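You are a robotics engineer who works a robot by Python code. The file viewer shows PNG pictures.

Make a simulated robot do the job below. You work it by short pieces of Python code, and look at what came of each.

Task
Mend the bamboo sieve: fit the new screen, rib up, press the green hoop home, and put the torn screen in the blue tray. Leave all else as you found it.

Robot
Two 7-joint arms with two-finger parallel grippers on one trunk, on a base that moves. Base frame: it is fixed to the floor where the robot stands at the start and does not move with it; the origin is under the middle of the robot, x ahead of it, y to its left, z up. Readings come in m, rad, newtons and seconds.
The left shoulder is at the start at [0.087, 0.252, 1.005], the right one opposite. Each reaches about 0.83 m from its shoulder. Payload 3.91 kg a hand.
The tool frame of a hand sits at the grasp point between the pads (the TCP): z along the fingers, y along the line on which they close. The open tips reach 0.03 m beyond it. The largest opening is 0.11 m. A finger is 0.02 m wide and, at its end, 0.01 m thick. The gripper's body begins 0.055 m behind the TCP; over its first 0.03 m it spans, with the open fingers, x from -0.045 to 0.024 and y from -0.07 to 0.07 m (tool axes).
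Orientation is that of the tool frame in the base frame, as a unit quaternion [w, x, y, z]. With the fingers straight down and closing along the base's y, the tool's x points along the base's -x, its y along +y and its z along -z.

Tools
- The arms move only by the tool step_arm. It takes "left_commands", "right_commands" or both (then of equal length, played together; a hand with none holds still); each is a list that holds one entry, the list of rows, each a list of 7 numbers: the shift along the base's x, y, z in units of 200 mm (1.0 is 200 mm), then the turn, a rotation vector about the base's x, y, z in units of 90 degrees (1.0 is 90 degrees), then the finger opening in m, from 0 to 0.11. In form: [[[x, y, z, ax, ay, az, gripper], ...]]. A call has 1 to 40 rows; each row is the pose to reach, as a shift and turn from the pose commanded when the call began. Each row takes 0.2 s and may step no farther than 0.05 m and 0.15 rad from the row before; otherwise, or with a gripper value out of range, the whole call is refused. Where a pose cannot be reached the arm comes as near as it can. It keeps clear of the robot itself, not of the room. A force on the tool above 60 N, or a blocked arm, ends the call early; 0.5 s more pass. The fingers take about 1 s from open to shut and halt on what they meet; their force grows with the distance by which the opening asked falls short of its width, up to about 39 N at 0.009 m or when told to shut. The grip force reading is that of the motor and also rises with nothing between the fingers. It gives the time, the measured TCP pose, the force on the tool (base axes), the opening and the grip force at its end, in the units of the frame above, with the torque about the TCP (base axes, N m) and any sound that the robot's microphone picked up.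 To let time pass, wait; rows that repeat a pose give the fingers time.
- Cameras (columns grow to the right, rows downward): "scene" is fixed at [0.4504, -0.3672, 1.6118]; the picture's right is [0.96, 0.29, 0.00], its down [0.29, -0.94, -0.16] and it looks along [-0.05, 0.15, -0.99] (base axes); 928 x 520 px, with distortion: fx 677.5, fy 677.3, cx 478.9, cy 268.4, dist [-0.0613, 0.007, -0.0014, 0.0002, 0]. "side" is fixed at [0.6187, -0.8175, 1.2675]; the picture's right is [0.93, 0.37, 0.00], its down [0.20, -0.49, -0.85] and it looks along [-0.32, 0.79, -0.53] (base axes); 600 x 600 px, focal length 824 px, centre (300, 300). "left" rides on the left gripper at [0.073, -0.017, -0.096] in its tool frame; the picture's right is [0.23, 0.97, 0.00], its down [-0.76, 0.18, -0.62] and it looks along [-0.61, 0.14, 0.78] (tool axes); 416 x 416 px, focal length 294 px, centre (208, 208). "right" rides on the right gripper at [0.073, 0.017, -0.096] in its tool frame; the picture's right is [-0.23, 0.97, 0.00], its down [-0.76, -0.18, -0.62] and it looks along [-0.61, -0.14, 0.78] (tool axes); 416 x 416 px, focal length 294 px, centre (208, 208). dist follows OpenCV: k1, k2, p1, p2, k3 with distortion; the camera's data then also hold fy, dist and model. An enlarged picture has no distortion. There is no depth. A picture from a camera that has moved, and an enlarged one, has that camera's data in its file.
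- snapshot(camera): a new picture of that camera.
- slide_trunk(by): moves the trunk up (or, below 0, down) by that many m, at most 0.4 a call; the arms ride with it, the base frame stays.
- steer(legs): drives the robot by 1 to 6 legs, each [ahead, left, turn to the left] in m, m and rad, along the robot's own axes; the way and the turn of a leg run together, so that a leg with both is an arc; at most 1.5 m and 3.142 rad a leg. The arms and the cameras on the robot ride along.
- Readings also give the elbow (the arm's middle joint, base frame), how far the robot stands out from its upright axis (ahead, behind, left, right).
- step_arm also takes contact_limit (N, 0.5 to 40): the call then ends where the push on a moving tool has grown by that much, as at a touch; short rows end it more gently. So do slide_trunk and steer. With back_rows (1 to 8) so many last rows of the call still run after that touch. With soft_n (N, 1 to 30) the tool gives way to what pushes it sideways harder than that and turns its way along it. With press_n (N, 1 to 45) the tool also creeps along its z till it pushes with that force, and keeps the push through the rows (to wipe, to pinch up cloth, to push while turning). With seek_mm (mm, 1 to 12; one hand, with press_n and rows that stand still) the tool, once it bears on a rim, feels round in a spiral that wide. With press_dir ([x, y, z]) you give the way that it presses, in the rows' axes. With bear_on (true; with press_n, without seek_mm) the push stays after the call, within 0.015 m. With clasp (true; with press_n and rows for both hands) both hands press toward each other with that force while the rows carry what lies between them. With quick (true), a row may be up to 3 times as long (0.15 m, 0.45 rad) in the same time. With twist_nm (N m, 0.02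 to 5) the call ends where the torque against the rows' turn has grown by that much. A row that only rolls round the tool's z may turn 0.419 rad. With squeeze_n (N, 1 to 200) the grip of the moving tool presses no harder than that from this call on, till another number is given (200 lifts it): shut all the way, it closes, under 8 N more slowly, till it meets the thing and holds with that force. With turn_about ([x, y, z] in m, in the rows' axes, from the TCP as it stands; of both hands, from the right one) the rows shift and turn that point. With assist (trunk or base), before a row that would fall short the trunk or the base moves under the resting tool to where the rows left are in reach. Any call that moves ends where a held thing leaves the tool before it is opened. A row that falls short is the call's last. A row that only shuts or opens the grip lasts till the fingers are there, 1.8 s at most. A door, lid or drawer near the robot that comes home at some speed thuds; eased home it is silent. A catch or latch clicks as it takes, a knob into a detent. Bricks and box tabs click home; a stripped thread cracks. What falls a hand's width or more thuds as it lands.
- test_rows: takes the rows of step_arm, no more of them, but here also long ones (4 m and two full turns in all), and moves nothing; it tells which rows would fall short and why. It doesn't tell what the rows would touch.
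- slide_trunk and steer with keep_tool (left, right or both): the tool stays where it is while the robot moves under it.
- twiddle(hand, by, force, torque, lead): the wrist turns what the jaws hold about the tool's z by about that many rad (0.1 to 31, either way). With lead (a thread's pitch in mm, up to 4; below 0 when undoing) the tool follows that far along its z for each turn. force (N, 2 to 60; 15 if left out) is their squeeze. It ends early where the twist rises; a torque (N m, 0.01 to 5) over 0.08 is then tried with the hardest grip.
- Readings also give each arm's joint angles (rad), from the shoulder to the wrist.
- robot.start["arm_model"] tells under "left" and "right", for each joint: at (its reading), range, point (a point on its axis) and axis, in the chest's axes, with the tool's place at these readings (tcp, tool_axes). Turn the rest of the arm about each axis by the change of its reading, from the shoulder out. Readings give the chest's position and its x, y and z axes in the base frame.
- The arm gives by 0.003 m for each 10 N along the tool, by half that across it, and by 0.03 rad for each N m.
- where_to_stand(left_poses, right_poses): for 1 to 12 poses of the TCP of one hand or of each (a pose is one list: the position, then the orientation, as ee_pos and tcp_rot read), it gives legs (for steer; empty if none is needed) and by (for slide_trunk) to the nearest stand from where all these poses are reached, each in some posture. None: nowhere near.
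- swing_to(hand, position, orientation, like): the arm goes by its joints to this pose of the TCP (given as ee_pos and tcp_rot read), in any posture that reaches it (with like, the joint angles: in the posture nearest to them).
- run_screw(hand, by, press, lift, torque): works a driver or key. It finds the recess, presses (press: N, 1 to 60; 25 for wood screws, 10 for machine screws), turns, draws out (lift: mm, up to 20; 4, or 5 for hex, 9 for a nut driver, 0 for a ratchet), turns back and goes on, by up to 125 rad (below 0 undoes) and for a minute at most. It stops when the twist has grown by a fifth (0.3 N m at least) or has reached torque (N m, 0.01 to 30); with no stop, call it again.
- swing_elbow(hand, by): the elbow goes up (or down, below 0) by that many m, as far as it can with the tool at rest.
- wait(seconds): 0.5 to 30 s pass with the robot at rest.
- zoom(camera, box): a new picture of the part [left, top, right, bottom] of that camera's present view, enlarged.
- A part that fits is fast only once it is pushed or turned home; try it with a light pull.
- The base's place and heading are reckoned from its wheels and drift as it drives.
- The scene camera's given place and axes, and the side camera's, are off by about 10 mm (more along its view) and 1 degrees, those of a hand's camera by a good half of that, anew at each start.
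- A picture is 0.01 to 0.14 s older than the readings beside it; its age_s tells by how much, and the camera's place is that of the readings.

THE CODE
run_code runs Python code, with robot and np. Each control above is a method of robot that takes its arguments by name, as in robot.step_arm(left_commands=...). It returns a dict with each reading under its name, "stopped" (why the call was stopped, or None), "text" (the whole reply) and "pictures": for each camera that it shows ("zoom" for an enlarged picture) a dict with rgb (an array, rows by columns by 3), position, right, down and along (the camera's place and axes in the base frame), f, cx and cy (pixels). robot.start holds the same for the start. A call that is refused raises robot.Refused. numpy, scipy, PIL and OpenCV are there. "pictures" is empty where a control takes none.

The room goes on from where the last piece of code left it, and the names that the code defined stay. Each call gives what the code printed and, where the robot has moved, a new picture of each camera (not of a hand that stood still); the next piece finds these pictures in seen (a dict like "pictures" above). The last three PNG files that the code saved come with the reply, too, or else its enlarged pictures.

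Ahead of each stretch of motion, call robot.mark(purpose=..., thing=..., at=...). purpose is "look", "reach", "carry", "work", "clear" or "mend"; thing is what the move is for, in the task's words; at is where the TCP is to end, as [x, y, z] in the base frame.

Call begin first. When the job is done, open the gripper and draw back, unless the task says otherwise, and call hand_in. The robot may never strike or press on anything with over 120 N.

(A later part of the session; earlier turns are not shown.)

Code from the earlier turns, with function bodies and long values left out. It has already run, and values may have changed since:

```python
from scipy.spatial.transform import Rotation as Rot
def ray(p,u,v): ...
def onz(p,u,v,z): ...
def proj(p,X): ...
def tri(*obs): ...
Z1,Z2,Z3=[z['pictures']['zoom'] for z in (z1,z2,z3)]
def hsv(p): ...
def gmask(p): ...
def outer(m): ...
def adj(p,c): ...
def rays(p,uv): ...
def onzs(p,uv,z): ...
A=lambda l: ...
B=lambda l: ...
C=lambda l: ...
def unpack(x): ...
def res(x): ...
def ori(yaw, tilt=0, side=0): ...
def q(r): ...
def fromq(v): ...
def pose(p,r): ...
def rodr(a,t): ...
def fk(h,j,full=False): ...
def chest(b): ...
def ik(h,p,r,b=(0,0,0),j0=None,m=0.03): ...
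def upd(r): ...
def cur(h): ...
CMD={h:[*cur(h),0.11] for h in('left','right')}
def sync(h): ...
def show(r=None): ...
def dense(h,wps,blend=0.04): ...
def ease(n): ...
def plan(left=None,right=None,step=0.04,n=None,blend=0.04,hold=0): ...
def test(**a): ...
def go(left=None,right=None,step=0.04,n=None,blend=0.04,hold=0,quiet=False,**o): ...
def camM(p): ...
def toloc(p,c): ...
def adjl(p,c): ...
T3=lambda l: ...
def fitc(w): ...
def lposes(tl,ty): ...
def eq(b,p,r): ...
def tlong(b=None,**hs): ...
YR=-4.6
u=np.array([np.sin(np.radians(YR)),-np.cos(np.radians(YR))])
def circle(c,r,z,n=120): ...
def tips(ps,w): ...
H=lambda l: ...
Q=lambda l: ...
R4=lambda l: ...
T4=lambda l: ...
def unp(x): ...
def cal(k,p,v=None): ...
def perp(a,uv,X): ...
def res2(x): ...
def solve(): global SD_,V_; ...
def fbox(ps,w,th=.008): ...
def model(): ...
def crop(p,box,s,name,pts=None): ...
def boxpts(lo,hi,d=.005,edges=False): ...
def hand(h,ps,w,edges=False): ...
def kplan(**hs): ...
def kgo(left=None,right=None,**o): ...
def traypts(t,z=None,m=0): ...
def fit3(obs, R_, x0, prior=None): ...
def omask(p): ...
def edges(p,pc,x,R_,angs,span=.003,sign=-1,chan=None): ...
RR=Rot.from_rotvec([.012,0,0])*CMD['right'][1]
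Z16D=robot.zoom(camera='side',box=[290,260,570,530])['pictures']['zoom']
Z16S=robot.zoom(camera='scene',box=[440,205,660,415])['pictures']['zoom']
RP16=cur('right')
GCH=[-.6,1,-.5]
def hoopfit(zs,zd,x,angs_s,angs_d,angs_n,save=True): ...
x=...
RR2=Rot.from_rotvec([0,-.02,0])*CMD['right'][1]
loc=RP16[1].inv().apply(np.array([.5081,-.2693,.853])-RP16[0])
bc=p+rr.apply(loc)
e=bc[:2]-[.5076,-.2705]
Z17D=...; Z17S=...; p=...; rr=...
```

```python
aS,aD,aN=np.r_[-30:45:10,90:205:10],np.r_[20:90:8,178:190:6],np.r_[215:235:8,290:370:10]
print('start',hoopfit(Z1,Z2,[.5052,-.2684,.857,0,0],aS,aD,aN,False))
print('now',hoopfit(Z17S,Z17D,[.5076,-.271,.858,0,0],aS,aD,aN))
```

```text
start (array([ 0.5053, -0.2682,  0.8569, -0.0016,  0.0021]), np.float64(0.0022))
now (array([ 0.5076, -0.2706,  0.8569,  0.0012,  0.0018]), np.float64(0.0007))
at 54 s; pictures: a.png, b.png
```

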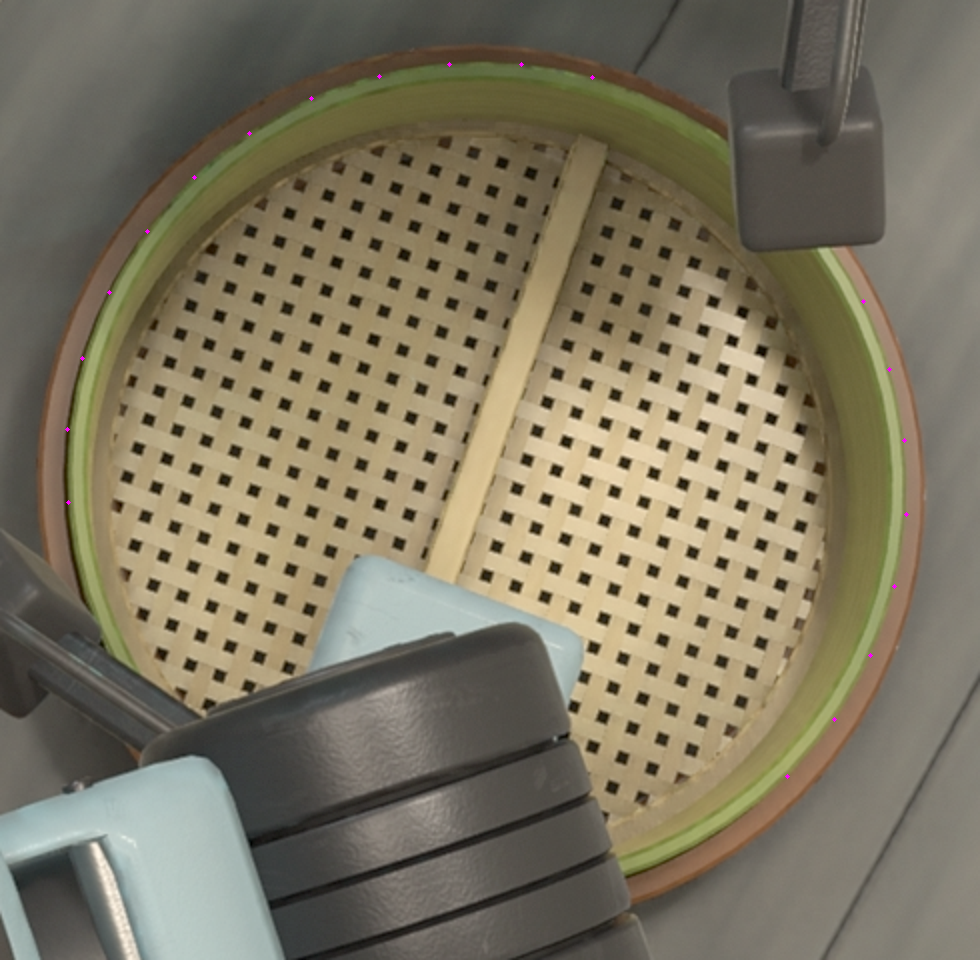

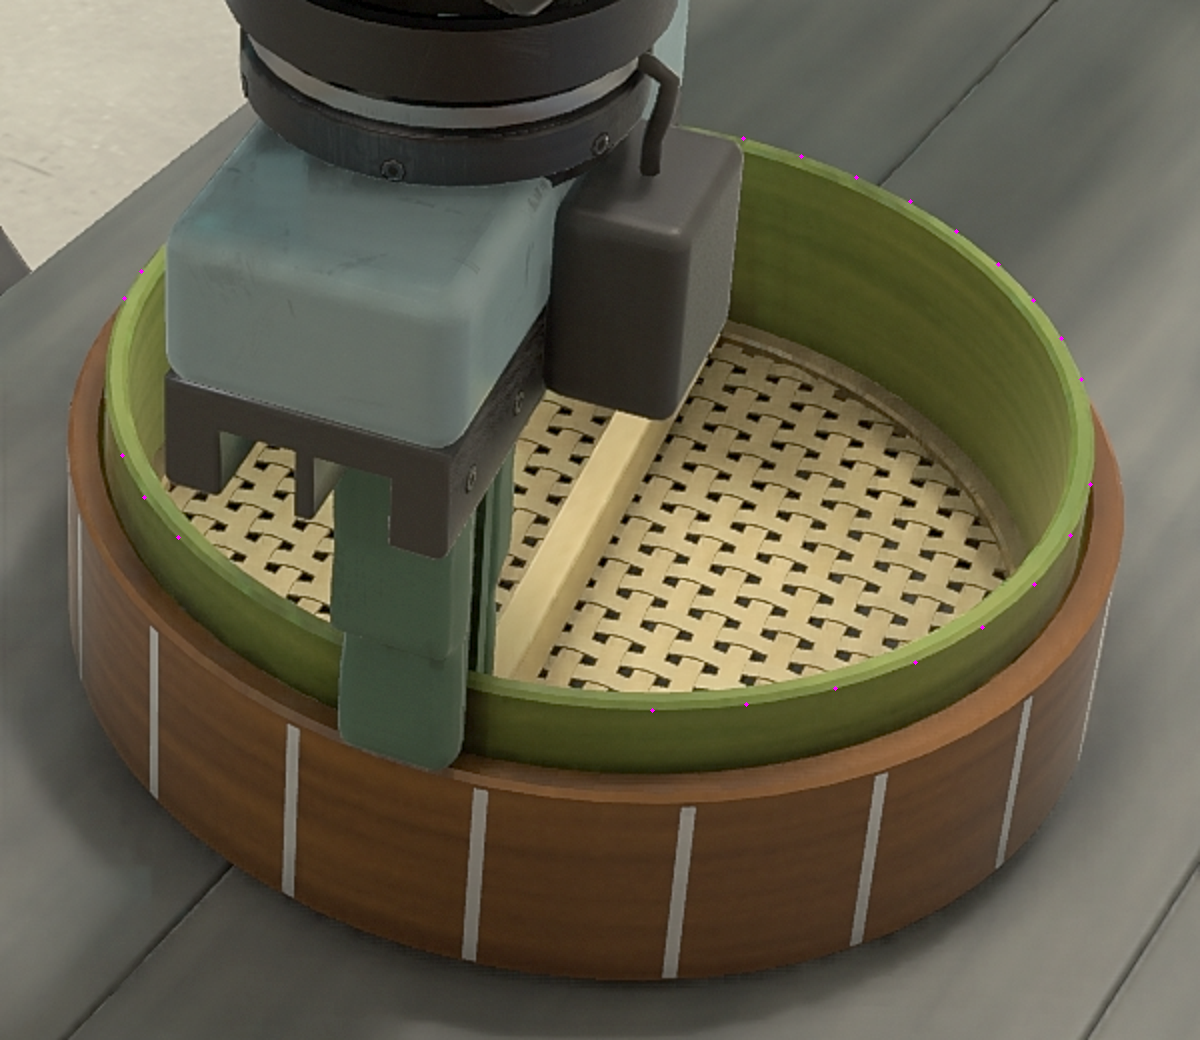

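```python
pp=np.array([.5076,-.2706])-.0925*u
robot.mark(purpose='reach',thing='green hoop',at=[*map(float,pp),.887])
r=kgo(left=[(3,[pp[0]+.001,pp[1]+.004,.912],None,0.0),(5,[pp[0]+.0005,pp[1]+.001,.889],None,0.0)])
robot.mark(purpose='work',thing='green hoop',at=[.4996,-.3637,.876])
try:
    r=go(left=[(None,None,0.0)],right=[(None,None,0.0)],n=1,hold=5,press_n=16)
except robot.Refused as ex: print('refused',ex)
Z18D=robot.zoom(camera='side',box=[290,280,570,530])['pictures']['zoom']
```

```text
left max step 0.021 0.0
t 55.5 stopped None
  left [0.515, -0.179, 0.8892] rot err [-0.    -0.003 -0.   ] F [-0.4, -0.1, -0.7] T [0.0, -0.03, -0.02] w 0.0 30.8 j [ 2.44  0.19 -1.61  1.77 -1.33  1.54  0.36]
  right [0.4991, -0.3629, 0.877] rot err [-0.004  0.008 -0.002] F [-0.1, -0.4, 0.1] T [-0.08, 0.2, 0.0] w 0.0037 39.1 j [-0.36  2.47  0.99  1.9   1.96 -1.26  0.68]
  | left joints allow a turn about the tool's z of: [3.316, -2.793]
  | robot x, y, heading: [0.1304, 0.026, -0.433]
t 57.0 stopped None
  left [0.5141, -0.1778, 0.8893] rot err [-0.006 -0.008  0.002] F [2.3, 0.9, 14.9] T [-0.02, -0.04, -0.01] w 0.0 29.9 j [ 2.44  0.19 -1.61  1.78 -1.34  1.53  0.36]
  right [0.499, -0.3629, 0.8769] rot err [-0.009 -0.    -0.004] F [-0.8, -1.9, 14.9] T [-0.14, 0.18, -0.01] w 0.0037 39.4 j [-0.36  2.47  0.99  1.9   1.96 -1.25  0.68]
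  | left_mean force: [1.39, 0.71, 14.45]
  | right_mean force: [-0.48, -2.04, 12.93]
  | left joints allow a turn about the tool's z of: [3.316, -2.793]
  | right joints allow a turn about the tool's z of: [2.269, -3.665]
  | robot x, y, heading: [0.1304, 0.026, -0.433]
at 57 s; pictures: scene, left, side, 151_zoom.png
```

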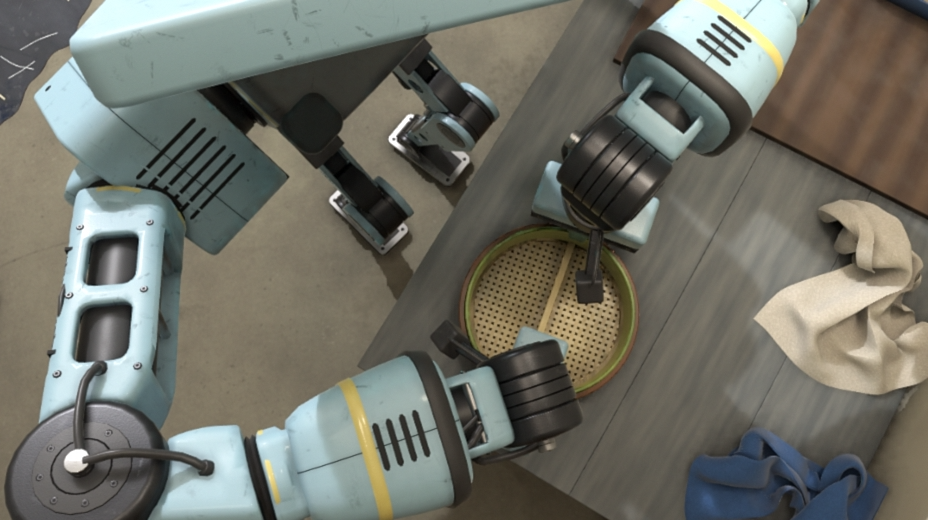

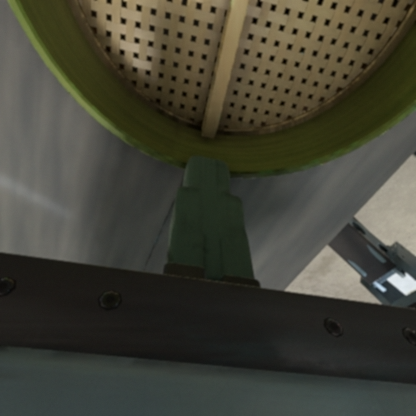

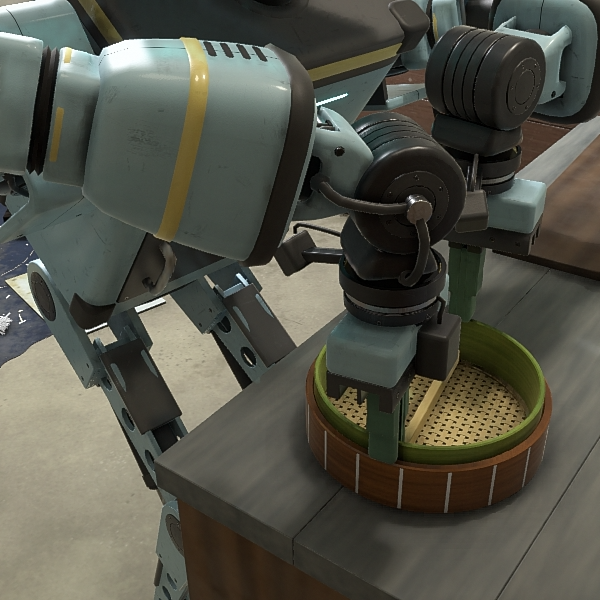

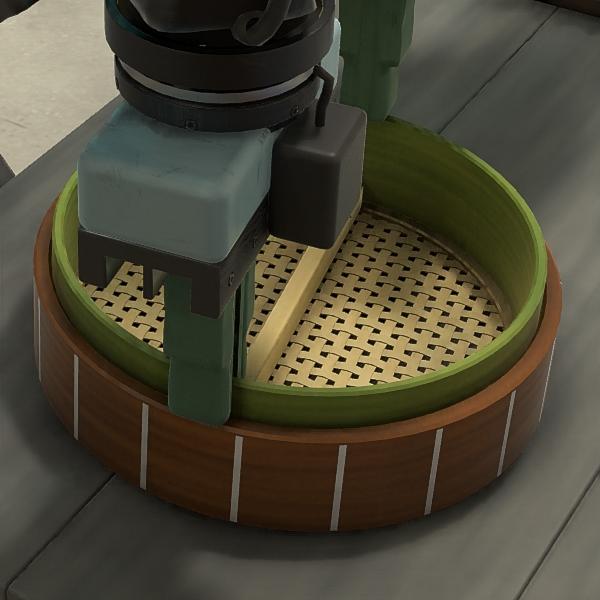

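```python
robot.mark(purpose='work',thing='green hoop (light pull to check it)',at=[.499,-.3629,.882])
r=kgo(left=[(3,[.518,-.17,.94],None,.01),(11,[.59,-.08,1.05],ori(50,18),.11),(12,None,None,None)],right=[(2,[.499,-.3629,.88],None,0.0),(6,[.499,-.3629,.887],None,0.0)])
Z19D=robot.zoom(camera='side',box=[290,280,570,530])['pictures']['zoom']
Z19T=robot.zoom(camera='left',box=[110,140,290,320])['pictures']['zoom']
```

```text
left max step 0.027 0.127
right max step 0.002 0.0
t 59.8 stopped None
  left [0.5902, -0.0816, 1.0412] rot err [-0.004 -0.002  0.001] F [-0.8, 0.1, 0.1] T [0.0, 0.02, -0.01] w 0.1097 0.0 j [ 2.71  0.34 -1.54  1.68 -1.21  1.99 -0.49]
  right [0.4987, -0.3644, 0.8776] rot err [-0.011 -0.    -0.002] F [-0.4, -0.2, -3.0] T [-0.24, 0.03, -0.02] w 0.0037 39.0 j [-0.37  2.46  1.02  1.9   1.94 -1.28  0.69]
  | left joints allow a turn about the tool's z of: [2.443, -3.491]
  | right joints allow a turn about the tool's z of: [2.269, -3.665]
  | robot x, y, heading: [0.1304, 0.026, -0.433]
at 60 s; pictures: scene, left, side, 155_zoom.png, 156_zoom.png
```

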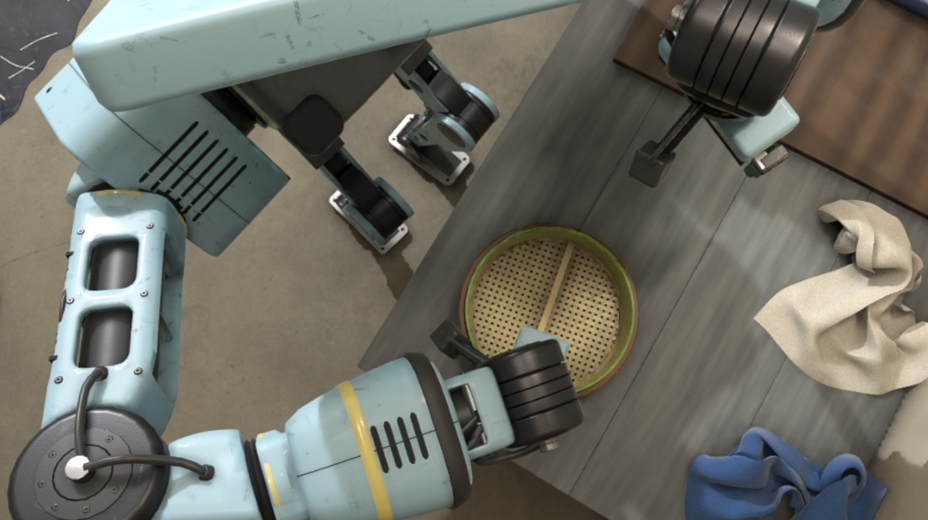

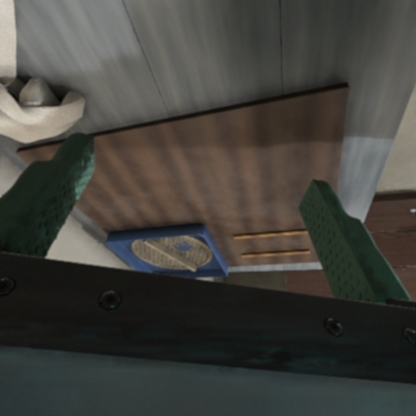

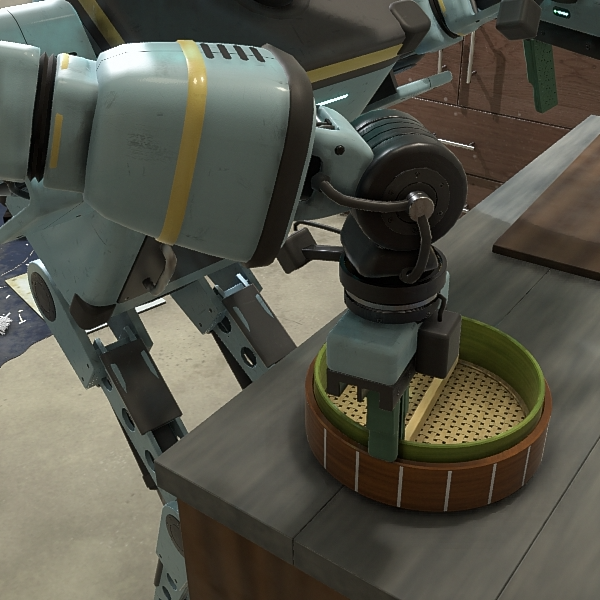

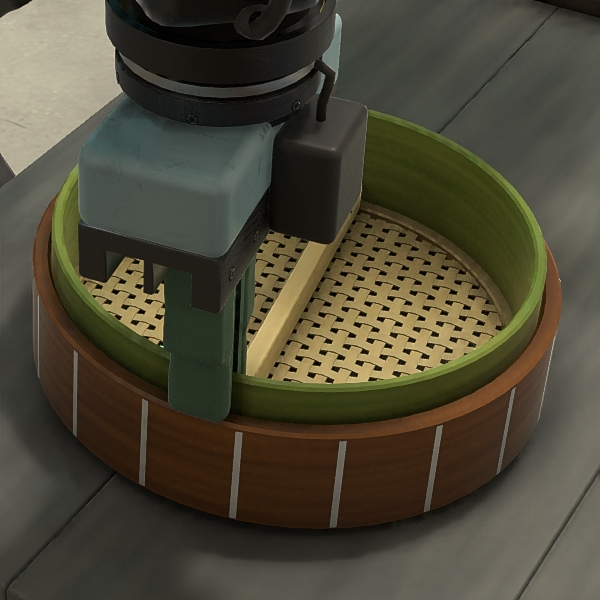

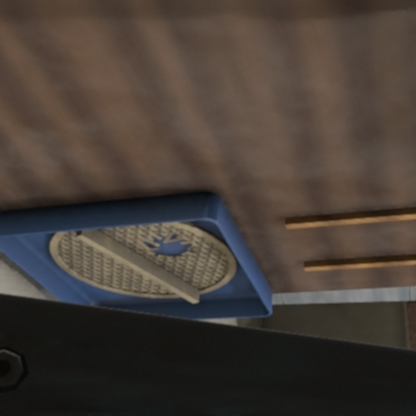

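```python
sync('right');p=CMD['right'][0].copy()
robot.mark(purpose='clear',thing='green hoop',at=[.42,-.5,.98])
r=go(right=[(p+[0,.0005,-.0022],None,0.0)],n=2,quiet=True);print(r['right_ft_force'])
r=go(right=[(None,None,.026)],n=1)
r=go(right=[(p+[0,0,.06],None,.04),([.42,-.5,.98],ori(YR),.11)])
Z20D=robot.zoom(camera='side',box=[290,280,570,530])['pictures']['zoom']
Z20S=robot.zoom(camera='scene',box=[440,205,660,415])['pictures']['zoom']
aS2,aD2,aN2=np.r_[0:360:10],np.r_[20:190:8],np.r_[215:370:10]
print('start',hoopfit(Z1,Z2,[.5052,-.2684,.857,0,0],aS2,aD2,aN2,False))
print('now',hoopfit(Z20S,Z20D,[.5076,-.271,.857,0,0],aS2,aD2,aN2,False))
```

```text
[-0.1, -0.6, -2.6]
t 61.2 stopped None
  left [0.5902, -0.0815, 1.041] rot err [-0.001 -0.004  0.003] F [0.6, -0.2, 0.6] T [-0.01, -0.01, -0.02] w 0.1097 0.2 j [ 2.71  0.34 -1.54  1.68 -1.21  1.99 -0.49]
  right [0.4992, -0.3631, 0.8763] rot err [ 0.006 -0.     0.002] F [-0.4, 0.1, -0.5] T [-0.02, -0.01, 0.0] w 0.0254 0.1 j [-0.38  2.46  1.02  1.9   1.94 -1.27  0.69]
  | left_mean force: [-0.04, 0.05, 0.25]
  | right_mean force: [0.32, 0.1, -0.55]
  | right joints allow a turn about the tool's z of: [2.269, -3.665]
  | robot x, y, heading: [0.1304, 0.026, -0.433]
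t 63.2 stopped None
  left [0.5903, -0.0815, 1.041] rot err [-0.003  0.     0.003] F [-0.2, -0.2, -0.8] T [-0.01, 0.0, 0.03] w 0.1097 0.2 j [ 2.71  0.34 -1.54  1.68 -1.21  1.99 -0.49]
  right [0.4196, -0.4991, 0.9816] rot err [0.004 0.004 0.   ] F [-0.4, 0.8, -0.5] T [-0.01, 0.02, -0.01] w 0.1098 0.0 j [-0.13  2.13  1.    1.79  2.   -1.64  0.31]
  | right joints allow a turn about the tool's z of: [2.967, -3.316]
  | robot x, y, heading: [0.1304, 0.026, -0.433]
start (array([ 0.5053, -0.2685,  0.8572,  0.0003,  0.0006]), np.float64(0.0015))
now (array([ 0.5076, -0.2708,  0.8572,  0.    ,  0.0002]), np.float64(0.0016))
at 63 s; pictures: scene, right, side, 161_zoom.png, 162_zoom.png
```

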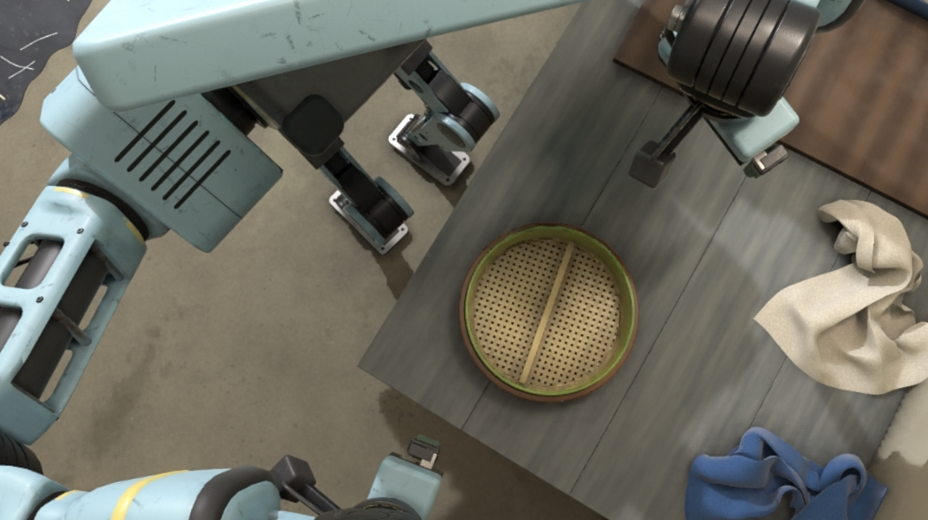

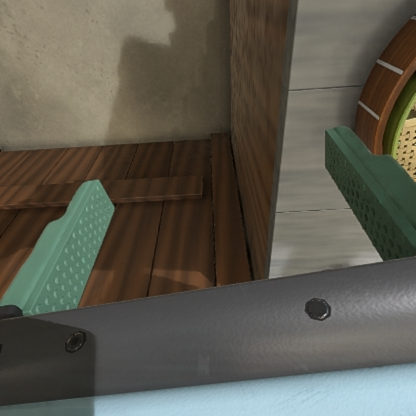

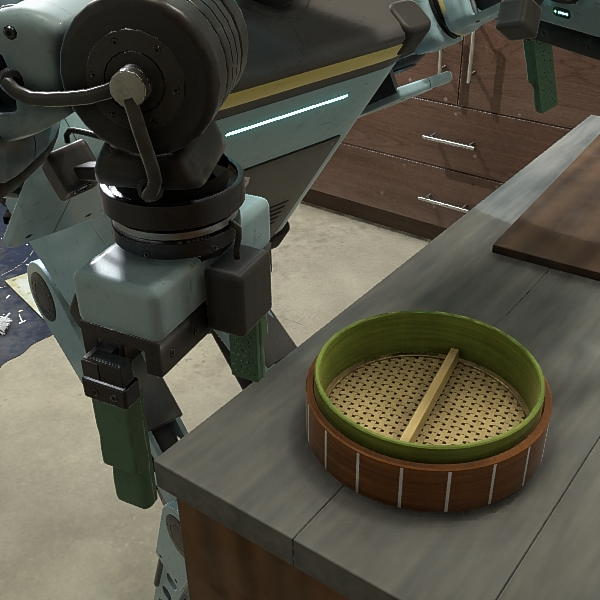

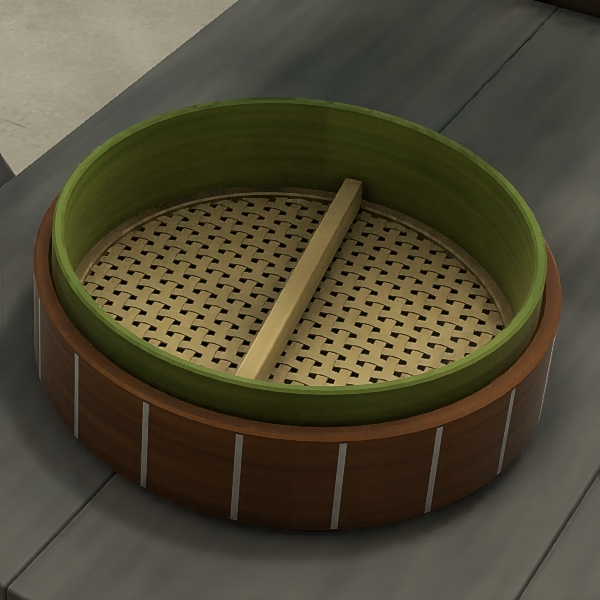

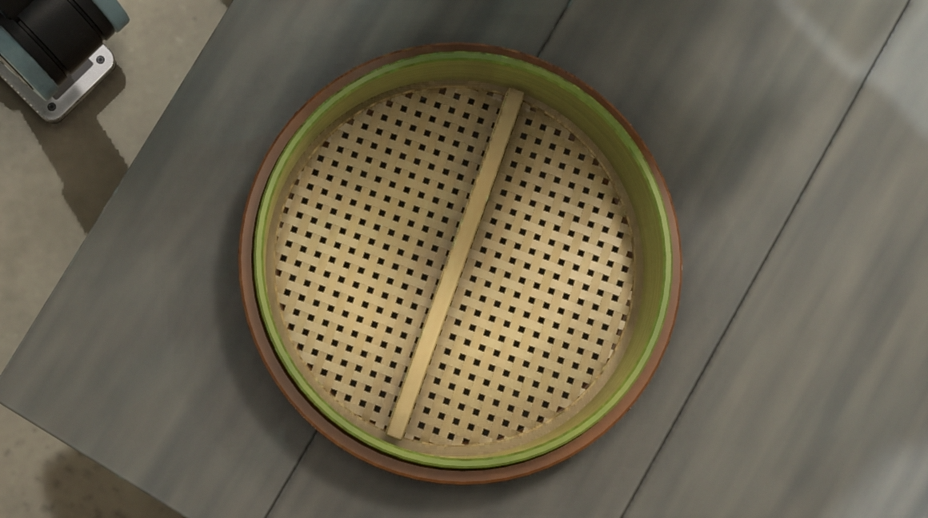

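Request:
hand_in()

```text
Handed in.
```

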